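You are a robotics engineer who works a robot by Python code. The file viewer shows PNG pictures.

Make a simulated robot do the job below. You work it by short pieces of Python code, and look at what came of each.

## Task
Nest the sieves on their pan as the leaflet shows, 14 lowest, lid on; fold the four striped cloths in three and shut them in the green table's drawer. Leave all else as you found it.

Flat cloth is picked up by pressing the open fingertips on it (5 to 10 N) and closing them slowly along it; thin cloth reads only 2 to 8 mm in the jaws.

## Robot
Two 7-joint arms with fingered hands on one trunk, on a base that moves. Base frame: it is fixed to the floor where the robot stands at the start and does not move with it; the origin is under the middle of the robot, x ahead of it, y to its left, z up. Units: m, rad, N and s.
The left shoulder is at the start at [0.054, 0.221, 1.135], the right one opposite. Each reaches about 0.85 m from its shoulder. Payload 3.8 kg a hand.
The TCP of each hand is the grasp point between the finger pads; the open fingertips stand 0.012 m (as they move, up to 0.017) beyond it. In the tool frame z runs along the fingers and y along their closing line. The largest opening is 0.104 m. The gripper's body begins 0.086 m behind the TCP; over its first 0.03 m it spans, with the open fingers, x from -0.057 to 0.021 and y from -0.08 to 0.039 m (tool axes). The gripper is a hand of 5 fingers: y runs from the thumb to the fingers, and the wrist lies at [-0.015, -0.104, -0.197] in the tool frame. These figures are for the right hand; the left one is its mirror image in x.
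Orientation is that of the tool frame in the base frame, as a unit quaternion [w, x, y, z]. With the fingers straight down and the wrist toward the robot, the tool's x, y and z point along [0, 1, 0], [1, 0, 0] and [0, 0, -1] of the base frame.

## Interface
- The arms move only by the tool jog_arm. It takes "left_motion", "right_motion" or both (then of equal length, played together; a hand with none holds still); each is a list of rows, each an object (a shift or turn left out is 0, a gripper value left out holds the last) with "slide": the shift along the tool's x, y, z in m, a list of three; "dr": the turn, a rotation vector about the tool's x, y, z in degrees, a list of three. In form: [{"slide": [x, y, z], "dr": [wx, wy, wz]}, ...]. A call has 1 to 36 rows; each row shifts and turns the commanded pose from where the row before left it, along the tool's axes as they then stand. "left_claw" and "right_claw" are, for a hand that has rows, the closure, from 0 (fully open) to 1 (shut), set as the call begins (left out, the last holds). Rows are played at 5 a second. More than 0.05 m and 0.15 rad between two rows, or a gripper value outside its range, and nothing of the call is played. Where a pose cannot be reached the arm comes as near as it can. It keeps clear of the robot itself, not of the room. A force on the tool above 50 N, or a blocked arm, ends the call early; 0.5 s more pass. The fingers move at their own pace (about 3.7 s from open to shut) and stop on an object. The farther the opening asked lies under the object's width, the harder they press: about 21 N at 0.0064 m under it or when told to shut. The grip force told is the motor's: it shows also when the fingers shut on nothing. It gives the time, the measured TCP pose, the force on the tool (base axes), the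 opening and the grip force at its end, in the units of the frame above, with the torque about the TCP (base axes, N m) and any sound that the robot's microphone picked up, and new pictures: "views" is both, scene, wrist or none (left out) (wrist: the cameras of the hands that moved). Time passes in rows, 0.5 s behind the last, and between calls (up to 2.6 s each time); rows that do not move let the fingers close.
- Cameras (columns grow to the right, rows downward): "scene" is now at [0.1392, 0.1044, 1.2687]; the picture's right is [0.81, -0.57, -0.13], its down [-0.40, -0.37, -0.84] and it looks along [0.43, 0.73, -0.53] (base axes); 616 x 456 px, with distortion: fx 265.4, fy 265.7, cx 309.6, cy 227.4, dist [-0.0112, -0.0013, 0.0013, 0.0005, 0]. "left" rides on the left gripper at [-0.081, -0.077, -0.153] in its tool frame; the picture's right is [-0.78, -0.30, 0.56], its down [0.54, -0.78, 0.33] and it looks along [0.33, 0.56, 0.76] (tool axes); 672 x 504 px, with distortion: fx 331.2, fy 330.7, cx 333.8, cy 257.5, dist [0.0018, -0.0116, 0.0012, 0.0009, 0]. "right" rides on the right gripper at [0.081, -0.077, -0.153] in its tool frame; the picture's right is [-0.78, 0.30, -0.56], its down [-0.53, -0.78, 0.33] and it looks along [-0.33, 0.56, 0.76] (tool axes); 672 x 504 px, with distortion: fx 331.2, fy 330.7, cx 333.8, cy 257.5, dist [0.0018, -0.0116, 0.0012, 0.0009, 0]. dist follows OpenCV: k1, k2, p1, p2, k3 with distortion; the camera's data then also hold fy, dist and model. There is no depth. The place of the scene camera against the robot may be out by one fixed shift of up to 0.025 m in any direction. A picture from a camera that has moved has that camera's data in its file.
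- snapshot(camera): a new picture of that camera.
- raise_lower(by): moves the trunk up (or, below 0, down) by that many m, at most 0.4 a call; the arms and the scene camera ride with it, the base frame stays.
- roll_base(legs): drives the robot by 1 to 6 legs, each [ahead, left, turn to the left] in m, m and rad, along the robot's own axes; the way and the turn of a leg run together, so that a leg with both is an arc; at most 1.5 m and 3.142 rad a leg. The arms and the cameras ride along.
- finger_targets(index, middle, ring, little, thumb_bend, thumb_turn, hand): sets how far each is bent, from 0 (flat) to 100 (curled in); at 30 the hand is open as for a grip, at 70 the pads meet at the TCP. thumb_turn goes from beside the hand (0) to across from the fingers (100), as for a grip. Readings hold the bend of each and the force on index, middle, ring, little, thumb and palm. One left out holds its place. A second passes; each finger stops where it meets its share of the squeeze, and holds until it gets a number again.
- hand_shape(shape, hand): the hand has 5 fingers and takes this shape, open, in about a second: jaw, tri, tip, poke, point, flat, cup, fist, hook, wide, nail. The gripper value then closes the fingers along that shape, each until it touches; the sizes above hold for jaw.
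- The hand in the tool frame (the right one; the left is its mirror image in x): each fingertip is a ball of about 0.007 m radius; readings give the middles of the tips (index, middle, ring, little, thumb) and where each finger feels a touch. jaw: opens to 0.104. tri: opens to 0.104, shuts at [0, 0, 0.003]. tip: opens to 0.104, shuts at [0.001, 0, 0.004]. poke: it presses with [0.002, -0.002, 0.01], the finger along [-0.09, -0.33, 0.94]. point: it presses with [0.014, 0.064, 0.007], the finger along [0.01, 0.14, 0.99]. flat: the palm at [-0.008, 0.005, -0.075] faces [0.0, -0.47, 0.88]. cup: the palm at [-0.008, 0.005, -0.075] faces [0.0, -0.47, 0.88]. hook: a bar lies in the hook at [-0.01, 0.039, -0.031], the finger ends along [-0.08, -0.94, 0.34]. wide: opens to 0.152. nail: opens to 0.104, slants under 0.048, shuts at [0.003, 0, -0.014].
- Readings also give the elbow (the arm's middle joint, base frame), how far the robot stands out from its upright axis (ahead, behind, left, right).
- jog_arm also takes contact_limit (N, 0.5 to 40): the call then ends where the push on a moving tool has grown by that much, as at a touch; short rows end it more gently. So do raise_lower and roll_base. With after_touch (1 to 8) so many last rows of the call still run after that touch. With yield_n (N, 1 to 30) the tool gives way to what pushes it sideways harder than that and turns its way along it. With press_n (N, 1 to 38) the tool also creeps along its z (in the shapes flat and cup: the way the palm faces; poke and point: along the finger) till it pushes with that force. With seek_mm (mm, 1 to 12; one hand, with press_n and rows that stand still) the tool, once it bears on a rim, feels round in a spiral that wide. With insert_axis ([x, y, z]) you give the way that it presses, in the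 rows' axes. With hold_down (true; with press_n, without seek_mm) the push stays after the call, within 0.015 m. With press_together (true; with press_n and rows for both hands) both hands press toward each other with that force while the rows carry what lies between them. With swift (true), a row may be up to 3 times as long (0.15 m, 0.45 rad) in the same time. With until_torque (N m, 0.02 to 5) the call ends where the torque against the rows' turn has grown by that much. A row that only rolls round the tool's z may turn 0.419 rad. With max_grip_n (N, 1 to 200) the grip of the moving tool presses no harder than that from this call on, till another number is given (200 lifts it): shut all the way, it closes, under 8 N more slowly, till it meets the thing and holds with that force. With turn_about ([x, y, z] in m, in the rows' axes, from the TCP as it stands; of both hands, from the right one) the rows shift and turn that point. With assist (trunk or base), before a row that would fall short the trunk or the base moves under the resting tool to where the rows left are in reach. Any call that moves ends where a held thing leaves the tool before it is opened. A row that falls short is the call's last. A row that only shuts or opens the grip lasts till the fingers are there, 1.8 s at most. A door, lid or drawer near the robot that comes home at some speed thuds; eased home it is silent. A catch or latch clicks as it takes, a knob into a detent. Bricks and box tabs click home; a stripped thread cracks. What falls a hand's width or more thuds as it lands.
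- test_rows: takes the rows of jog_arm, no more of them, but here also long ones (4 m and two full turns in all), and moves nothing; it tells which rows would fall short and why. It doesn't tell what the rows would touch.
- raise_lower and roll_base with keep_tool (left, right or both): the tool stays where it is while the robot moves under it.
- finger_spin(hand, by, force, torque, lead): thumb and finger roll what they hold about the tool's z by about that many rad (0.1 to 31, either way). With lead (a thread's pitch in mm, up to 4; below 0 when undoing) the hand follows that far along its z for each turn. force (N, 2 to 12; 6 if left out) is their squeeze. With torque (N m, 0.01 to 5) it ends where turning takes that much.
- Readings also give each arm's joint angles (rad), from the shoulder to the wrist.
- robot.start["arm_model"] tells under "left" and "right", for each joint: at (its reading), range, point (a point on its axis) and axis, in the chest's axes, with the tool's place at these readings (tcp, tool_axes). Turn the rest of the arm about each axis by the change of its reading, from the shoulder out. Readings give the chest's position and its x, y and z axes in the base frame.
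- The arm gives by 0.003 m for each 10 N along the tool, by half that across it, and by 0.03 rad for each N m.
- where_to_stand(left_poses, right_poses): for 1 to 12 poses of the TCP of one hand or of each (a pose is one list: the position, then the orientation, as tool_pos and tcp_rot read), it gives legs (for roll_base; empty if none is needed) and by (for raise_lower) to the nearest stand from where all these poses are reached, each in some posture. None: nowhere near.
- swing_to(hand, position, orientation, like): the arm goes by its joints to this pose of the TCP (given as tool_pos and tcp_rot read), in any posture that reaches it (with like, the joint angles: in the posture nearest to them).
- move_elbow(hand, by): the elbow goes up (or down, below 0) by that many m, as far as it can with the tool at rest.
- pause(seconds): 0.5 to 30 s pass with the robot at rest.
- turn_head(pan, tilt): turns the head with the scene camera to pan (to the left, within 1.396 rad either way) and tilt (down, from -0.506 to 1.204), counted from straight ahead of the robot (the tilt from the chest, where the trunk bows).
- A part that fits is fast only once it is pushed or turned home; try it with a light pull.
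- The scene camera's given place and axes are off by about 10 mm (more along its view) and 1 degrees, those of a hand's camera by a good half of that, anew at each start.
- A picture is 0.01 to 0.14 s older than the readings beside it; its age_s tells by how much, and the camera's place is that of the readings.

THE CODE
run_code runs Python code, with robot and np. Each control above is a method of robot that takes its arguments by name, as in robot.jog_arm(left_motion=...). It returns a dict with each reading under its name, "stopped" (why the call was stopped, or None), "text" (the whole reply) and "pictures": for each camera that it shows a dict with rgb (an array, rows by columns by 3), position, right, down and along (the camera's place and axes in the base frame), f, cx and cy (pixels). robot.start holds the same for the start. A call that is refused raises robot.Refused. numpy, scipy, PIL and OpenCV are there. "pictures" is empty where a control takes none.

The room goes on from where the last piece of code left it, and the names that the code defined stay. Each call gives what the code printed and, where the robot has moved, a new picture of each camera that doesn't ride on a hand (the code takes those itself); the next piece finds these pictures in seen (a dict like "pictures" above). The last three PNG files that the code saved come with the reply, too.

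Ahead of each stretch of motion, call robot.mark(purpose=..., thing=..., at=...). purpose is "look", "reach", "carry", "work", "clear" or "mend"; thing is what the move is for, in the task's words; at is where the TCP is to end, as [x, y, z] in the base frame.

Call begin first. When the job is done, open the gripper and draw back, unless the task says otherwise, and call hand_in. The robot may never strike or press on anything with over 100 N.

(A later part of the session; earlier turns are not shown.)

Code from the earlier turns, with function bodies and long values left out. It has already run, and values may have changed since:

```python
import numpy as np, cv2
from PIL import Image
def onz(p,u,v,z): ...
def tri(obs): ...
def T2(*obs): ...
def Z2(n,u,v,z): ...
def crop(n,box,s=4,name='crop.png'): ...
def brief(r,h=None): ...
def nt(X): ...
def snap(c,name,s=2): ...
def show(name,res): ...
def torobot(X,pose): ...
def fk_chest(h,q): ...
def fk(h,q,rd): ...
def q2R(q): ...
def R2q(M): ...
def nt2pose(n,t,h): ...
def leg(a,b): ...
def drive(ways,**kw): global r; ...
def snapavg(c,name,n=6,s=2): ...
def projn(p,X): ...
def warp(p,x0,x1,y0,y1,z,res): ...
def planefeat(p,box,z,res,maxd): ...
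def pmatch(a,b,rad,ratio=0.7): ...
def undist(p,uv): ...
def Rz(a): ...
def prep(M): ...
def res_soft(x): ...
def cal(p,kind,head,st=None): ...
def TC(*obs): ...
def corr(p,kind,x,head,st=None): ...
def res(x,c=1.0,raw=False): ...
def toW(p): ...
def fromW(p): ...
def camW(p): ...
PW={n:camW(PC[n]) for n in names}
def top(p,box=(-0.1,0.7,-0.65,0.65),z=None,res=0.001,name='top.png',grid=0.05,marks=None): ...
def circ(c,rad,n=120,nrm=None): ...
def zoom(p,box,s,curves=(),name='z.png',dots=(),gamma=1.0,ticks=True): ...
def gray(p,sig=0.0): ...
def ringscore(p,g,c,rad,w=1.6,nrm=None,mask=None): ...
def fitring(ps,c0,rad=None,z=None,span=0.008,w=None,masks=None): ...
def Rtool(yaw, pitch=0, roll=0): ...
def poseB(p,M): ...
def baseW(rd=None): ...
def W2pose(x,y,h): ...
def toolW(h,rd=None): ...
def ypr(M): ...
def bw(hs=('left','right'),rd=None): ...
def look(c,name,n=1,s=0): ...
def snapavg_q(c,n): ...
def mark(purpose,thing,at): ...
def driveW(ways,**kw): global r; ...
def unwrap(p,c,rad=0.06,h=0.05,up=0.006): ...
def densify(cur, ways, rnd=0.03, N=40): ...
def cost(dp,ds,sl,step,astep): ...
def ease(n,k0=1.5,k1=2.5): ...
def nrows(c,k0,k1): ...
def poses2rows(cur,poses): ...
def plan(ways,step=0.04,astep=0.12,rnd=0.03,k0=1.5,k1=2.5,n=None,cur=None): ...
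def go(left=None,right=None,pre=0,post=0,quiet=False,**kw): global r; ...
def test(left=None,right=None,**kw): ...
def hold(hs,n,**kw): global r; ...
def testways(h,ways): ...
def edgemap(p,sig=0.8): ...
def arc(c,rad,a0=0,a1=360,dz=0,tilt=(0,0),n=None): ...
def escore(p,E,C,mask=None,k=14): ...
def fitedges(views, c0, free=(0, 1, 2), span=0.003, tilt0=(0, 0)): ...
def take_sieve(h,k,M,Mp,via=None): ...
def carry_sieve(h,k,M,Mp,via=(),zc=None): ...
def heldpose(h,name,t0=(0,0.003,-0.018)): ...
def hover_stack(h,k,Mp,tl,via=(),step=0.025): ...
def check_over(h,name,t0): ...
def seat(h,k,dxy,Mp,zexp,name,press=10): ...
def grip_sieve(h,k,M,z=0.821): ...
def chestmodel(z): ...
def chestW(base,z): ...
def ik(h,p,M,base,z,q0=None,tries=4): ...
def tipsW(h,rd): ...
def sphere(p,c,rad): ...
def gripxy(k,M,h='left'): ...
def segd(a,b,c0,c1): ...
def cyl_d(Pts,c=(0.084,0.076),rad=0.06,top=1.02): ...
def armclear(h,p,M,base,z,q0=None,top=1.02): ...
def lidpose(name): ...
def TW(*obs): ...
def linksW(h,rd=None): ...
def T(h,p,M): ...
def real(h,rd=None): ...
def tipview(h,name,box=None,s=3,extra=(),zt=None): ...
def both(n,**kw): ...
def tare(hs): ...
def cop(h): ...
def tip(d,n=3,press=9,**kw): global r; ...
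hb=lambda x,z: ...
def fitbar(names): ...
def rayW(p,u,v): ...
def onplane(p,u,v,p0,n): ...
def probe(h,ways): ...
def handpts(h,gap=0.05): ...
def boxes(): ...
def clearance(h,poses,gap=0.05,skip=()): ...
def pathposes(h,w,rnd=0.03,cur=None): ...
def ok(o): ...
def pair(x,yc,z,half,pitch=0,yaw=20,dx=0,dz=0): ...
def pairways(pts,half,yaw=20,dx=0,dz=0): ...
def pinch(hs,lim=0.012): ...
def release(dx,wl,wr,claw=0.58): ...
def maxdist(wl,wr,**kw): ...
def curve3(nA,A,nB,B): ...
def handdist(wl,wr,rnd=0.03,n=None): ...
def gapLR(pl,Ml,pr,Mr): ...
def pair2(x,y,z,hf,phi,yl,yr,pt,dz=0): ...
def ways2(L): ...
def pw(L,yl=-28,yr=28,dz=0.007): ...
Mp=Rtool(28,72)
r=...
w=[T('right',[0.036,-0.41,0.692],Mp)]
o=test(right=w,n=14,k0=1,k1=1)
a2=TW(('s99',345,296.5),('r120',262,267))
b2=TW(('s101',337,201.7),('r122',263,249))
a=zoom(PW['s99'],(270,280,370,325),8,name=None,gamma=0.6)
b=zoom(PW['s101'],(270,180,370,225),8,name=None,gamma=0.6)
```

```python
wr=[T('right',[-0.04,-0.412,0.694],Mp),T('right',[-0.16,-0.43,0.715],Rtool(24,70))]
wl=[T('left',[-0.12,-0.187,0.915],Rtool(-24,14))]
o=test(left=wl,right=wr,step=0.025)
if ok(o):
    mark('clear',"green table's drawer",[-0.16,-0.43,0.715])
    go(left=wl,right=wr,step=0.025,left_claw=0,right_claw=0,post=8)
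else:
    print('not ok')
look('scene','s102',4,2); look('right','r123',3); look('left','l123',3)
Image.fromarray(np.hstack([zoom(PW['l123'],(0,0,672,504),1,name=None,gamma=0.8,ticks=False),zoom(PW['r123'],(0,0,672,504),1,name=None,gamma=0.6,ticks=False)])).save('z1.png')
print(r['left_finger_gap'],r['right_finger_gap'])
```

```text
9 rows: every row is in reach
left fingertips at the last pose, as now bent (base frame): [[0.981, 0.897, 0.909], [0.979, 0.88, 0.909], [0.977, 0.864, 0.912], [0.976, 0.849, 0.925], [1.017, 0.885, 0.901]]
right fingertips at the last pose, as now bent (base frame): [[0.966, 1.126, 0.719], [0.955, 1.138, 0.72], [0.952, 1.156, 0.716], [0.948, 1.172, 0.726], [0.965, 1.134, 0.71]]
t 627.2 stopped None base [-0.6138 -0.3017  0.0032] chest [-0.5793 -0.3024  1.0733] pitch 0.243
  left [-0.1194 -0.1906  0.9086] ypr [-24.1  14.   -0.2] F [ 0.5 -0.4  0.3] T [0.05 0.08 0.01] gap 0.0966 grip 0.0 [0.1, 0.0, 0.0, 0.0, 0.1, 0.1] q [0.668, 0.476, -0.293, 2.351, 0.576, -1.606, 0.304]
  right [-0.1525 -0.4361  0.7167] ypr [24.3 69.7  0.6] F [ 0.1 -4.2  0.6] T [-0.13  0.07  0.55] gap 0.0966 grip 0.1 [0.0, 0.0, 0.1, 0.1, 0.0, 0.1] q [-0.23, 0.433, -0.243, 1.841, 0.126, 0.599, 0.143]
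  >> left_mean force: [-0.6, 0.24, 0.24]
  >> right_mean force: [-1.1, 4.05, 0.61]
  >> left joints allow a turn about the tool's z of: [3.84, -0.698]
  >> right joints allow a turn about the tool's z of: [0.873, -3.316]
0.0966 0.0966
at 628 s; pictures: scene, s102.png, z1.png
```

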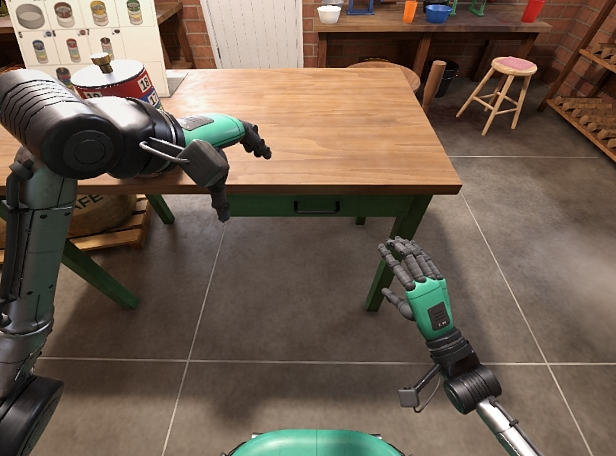

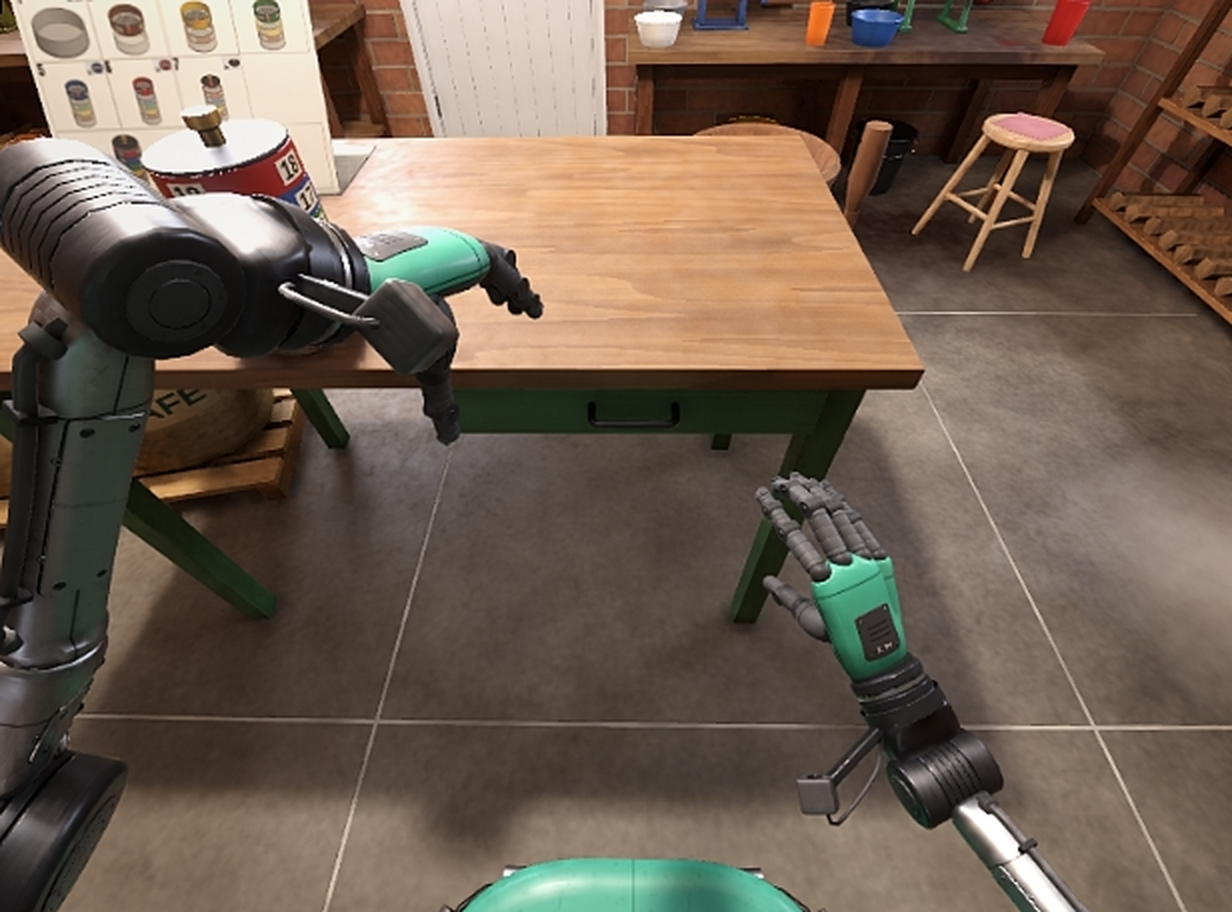

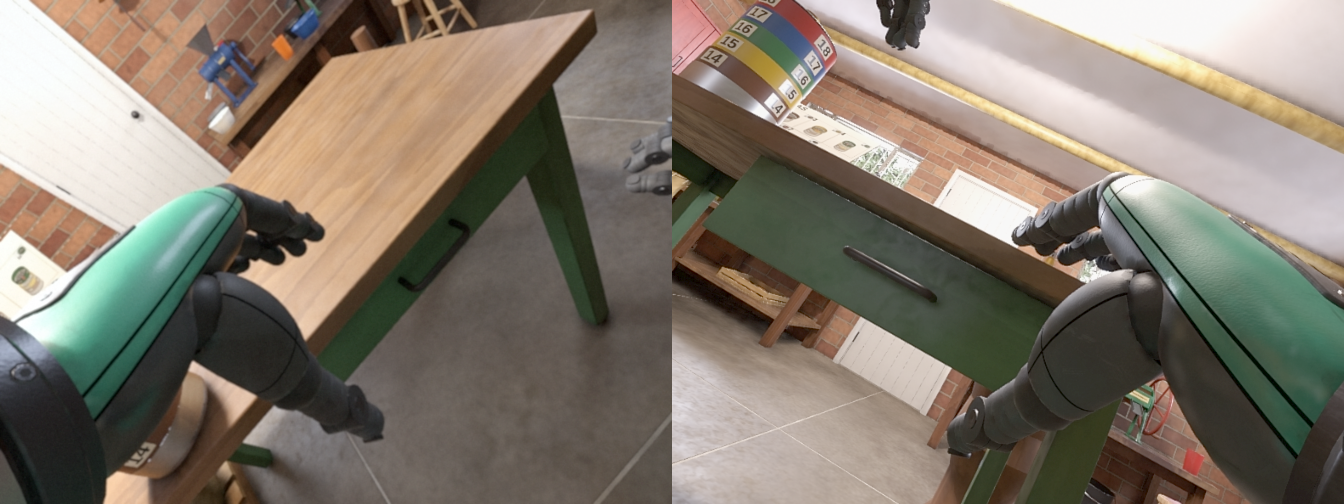

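Request:
hand_in()

```text
Handed in.
```

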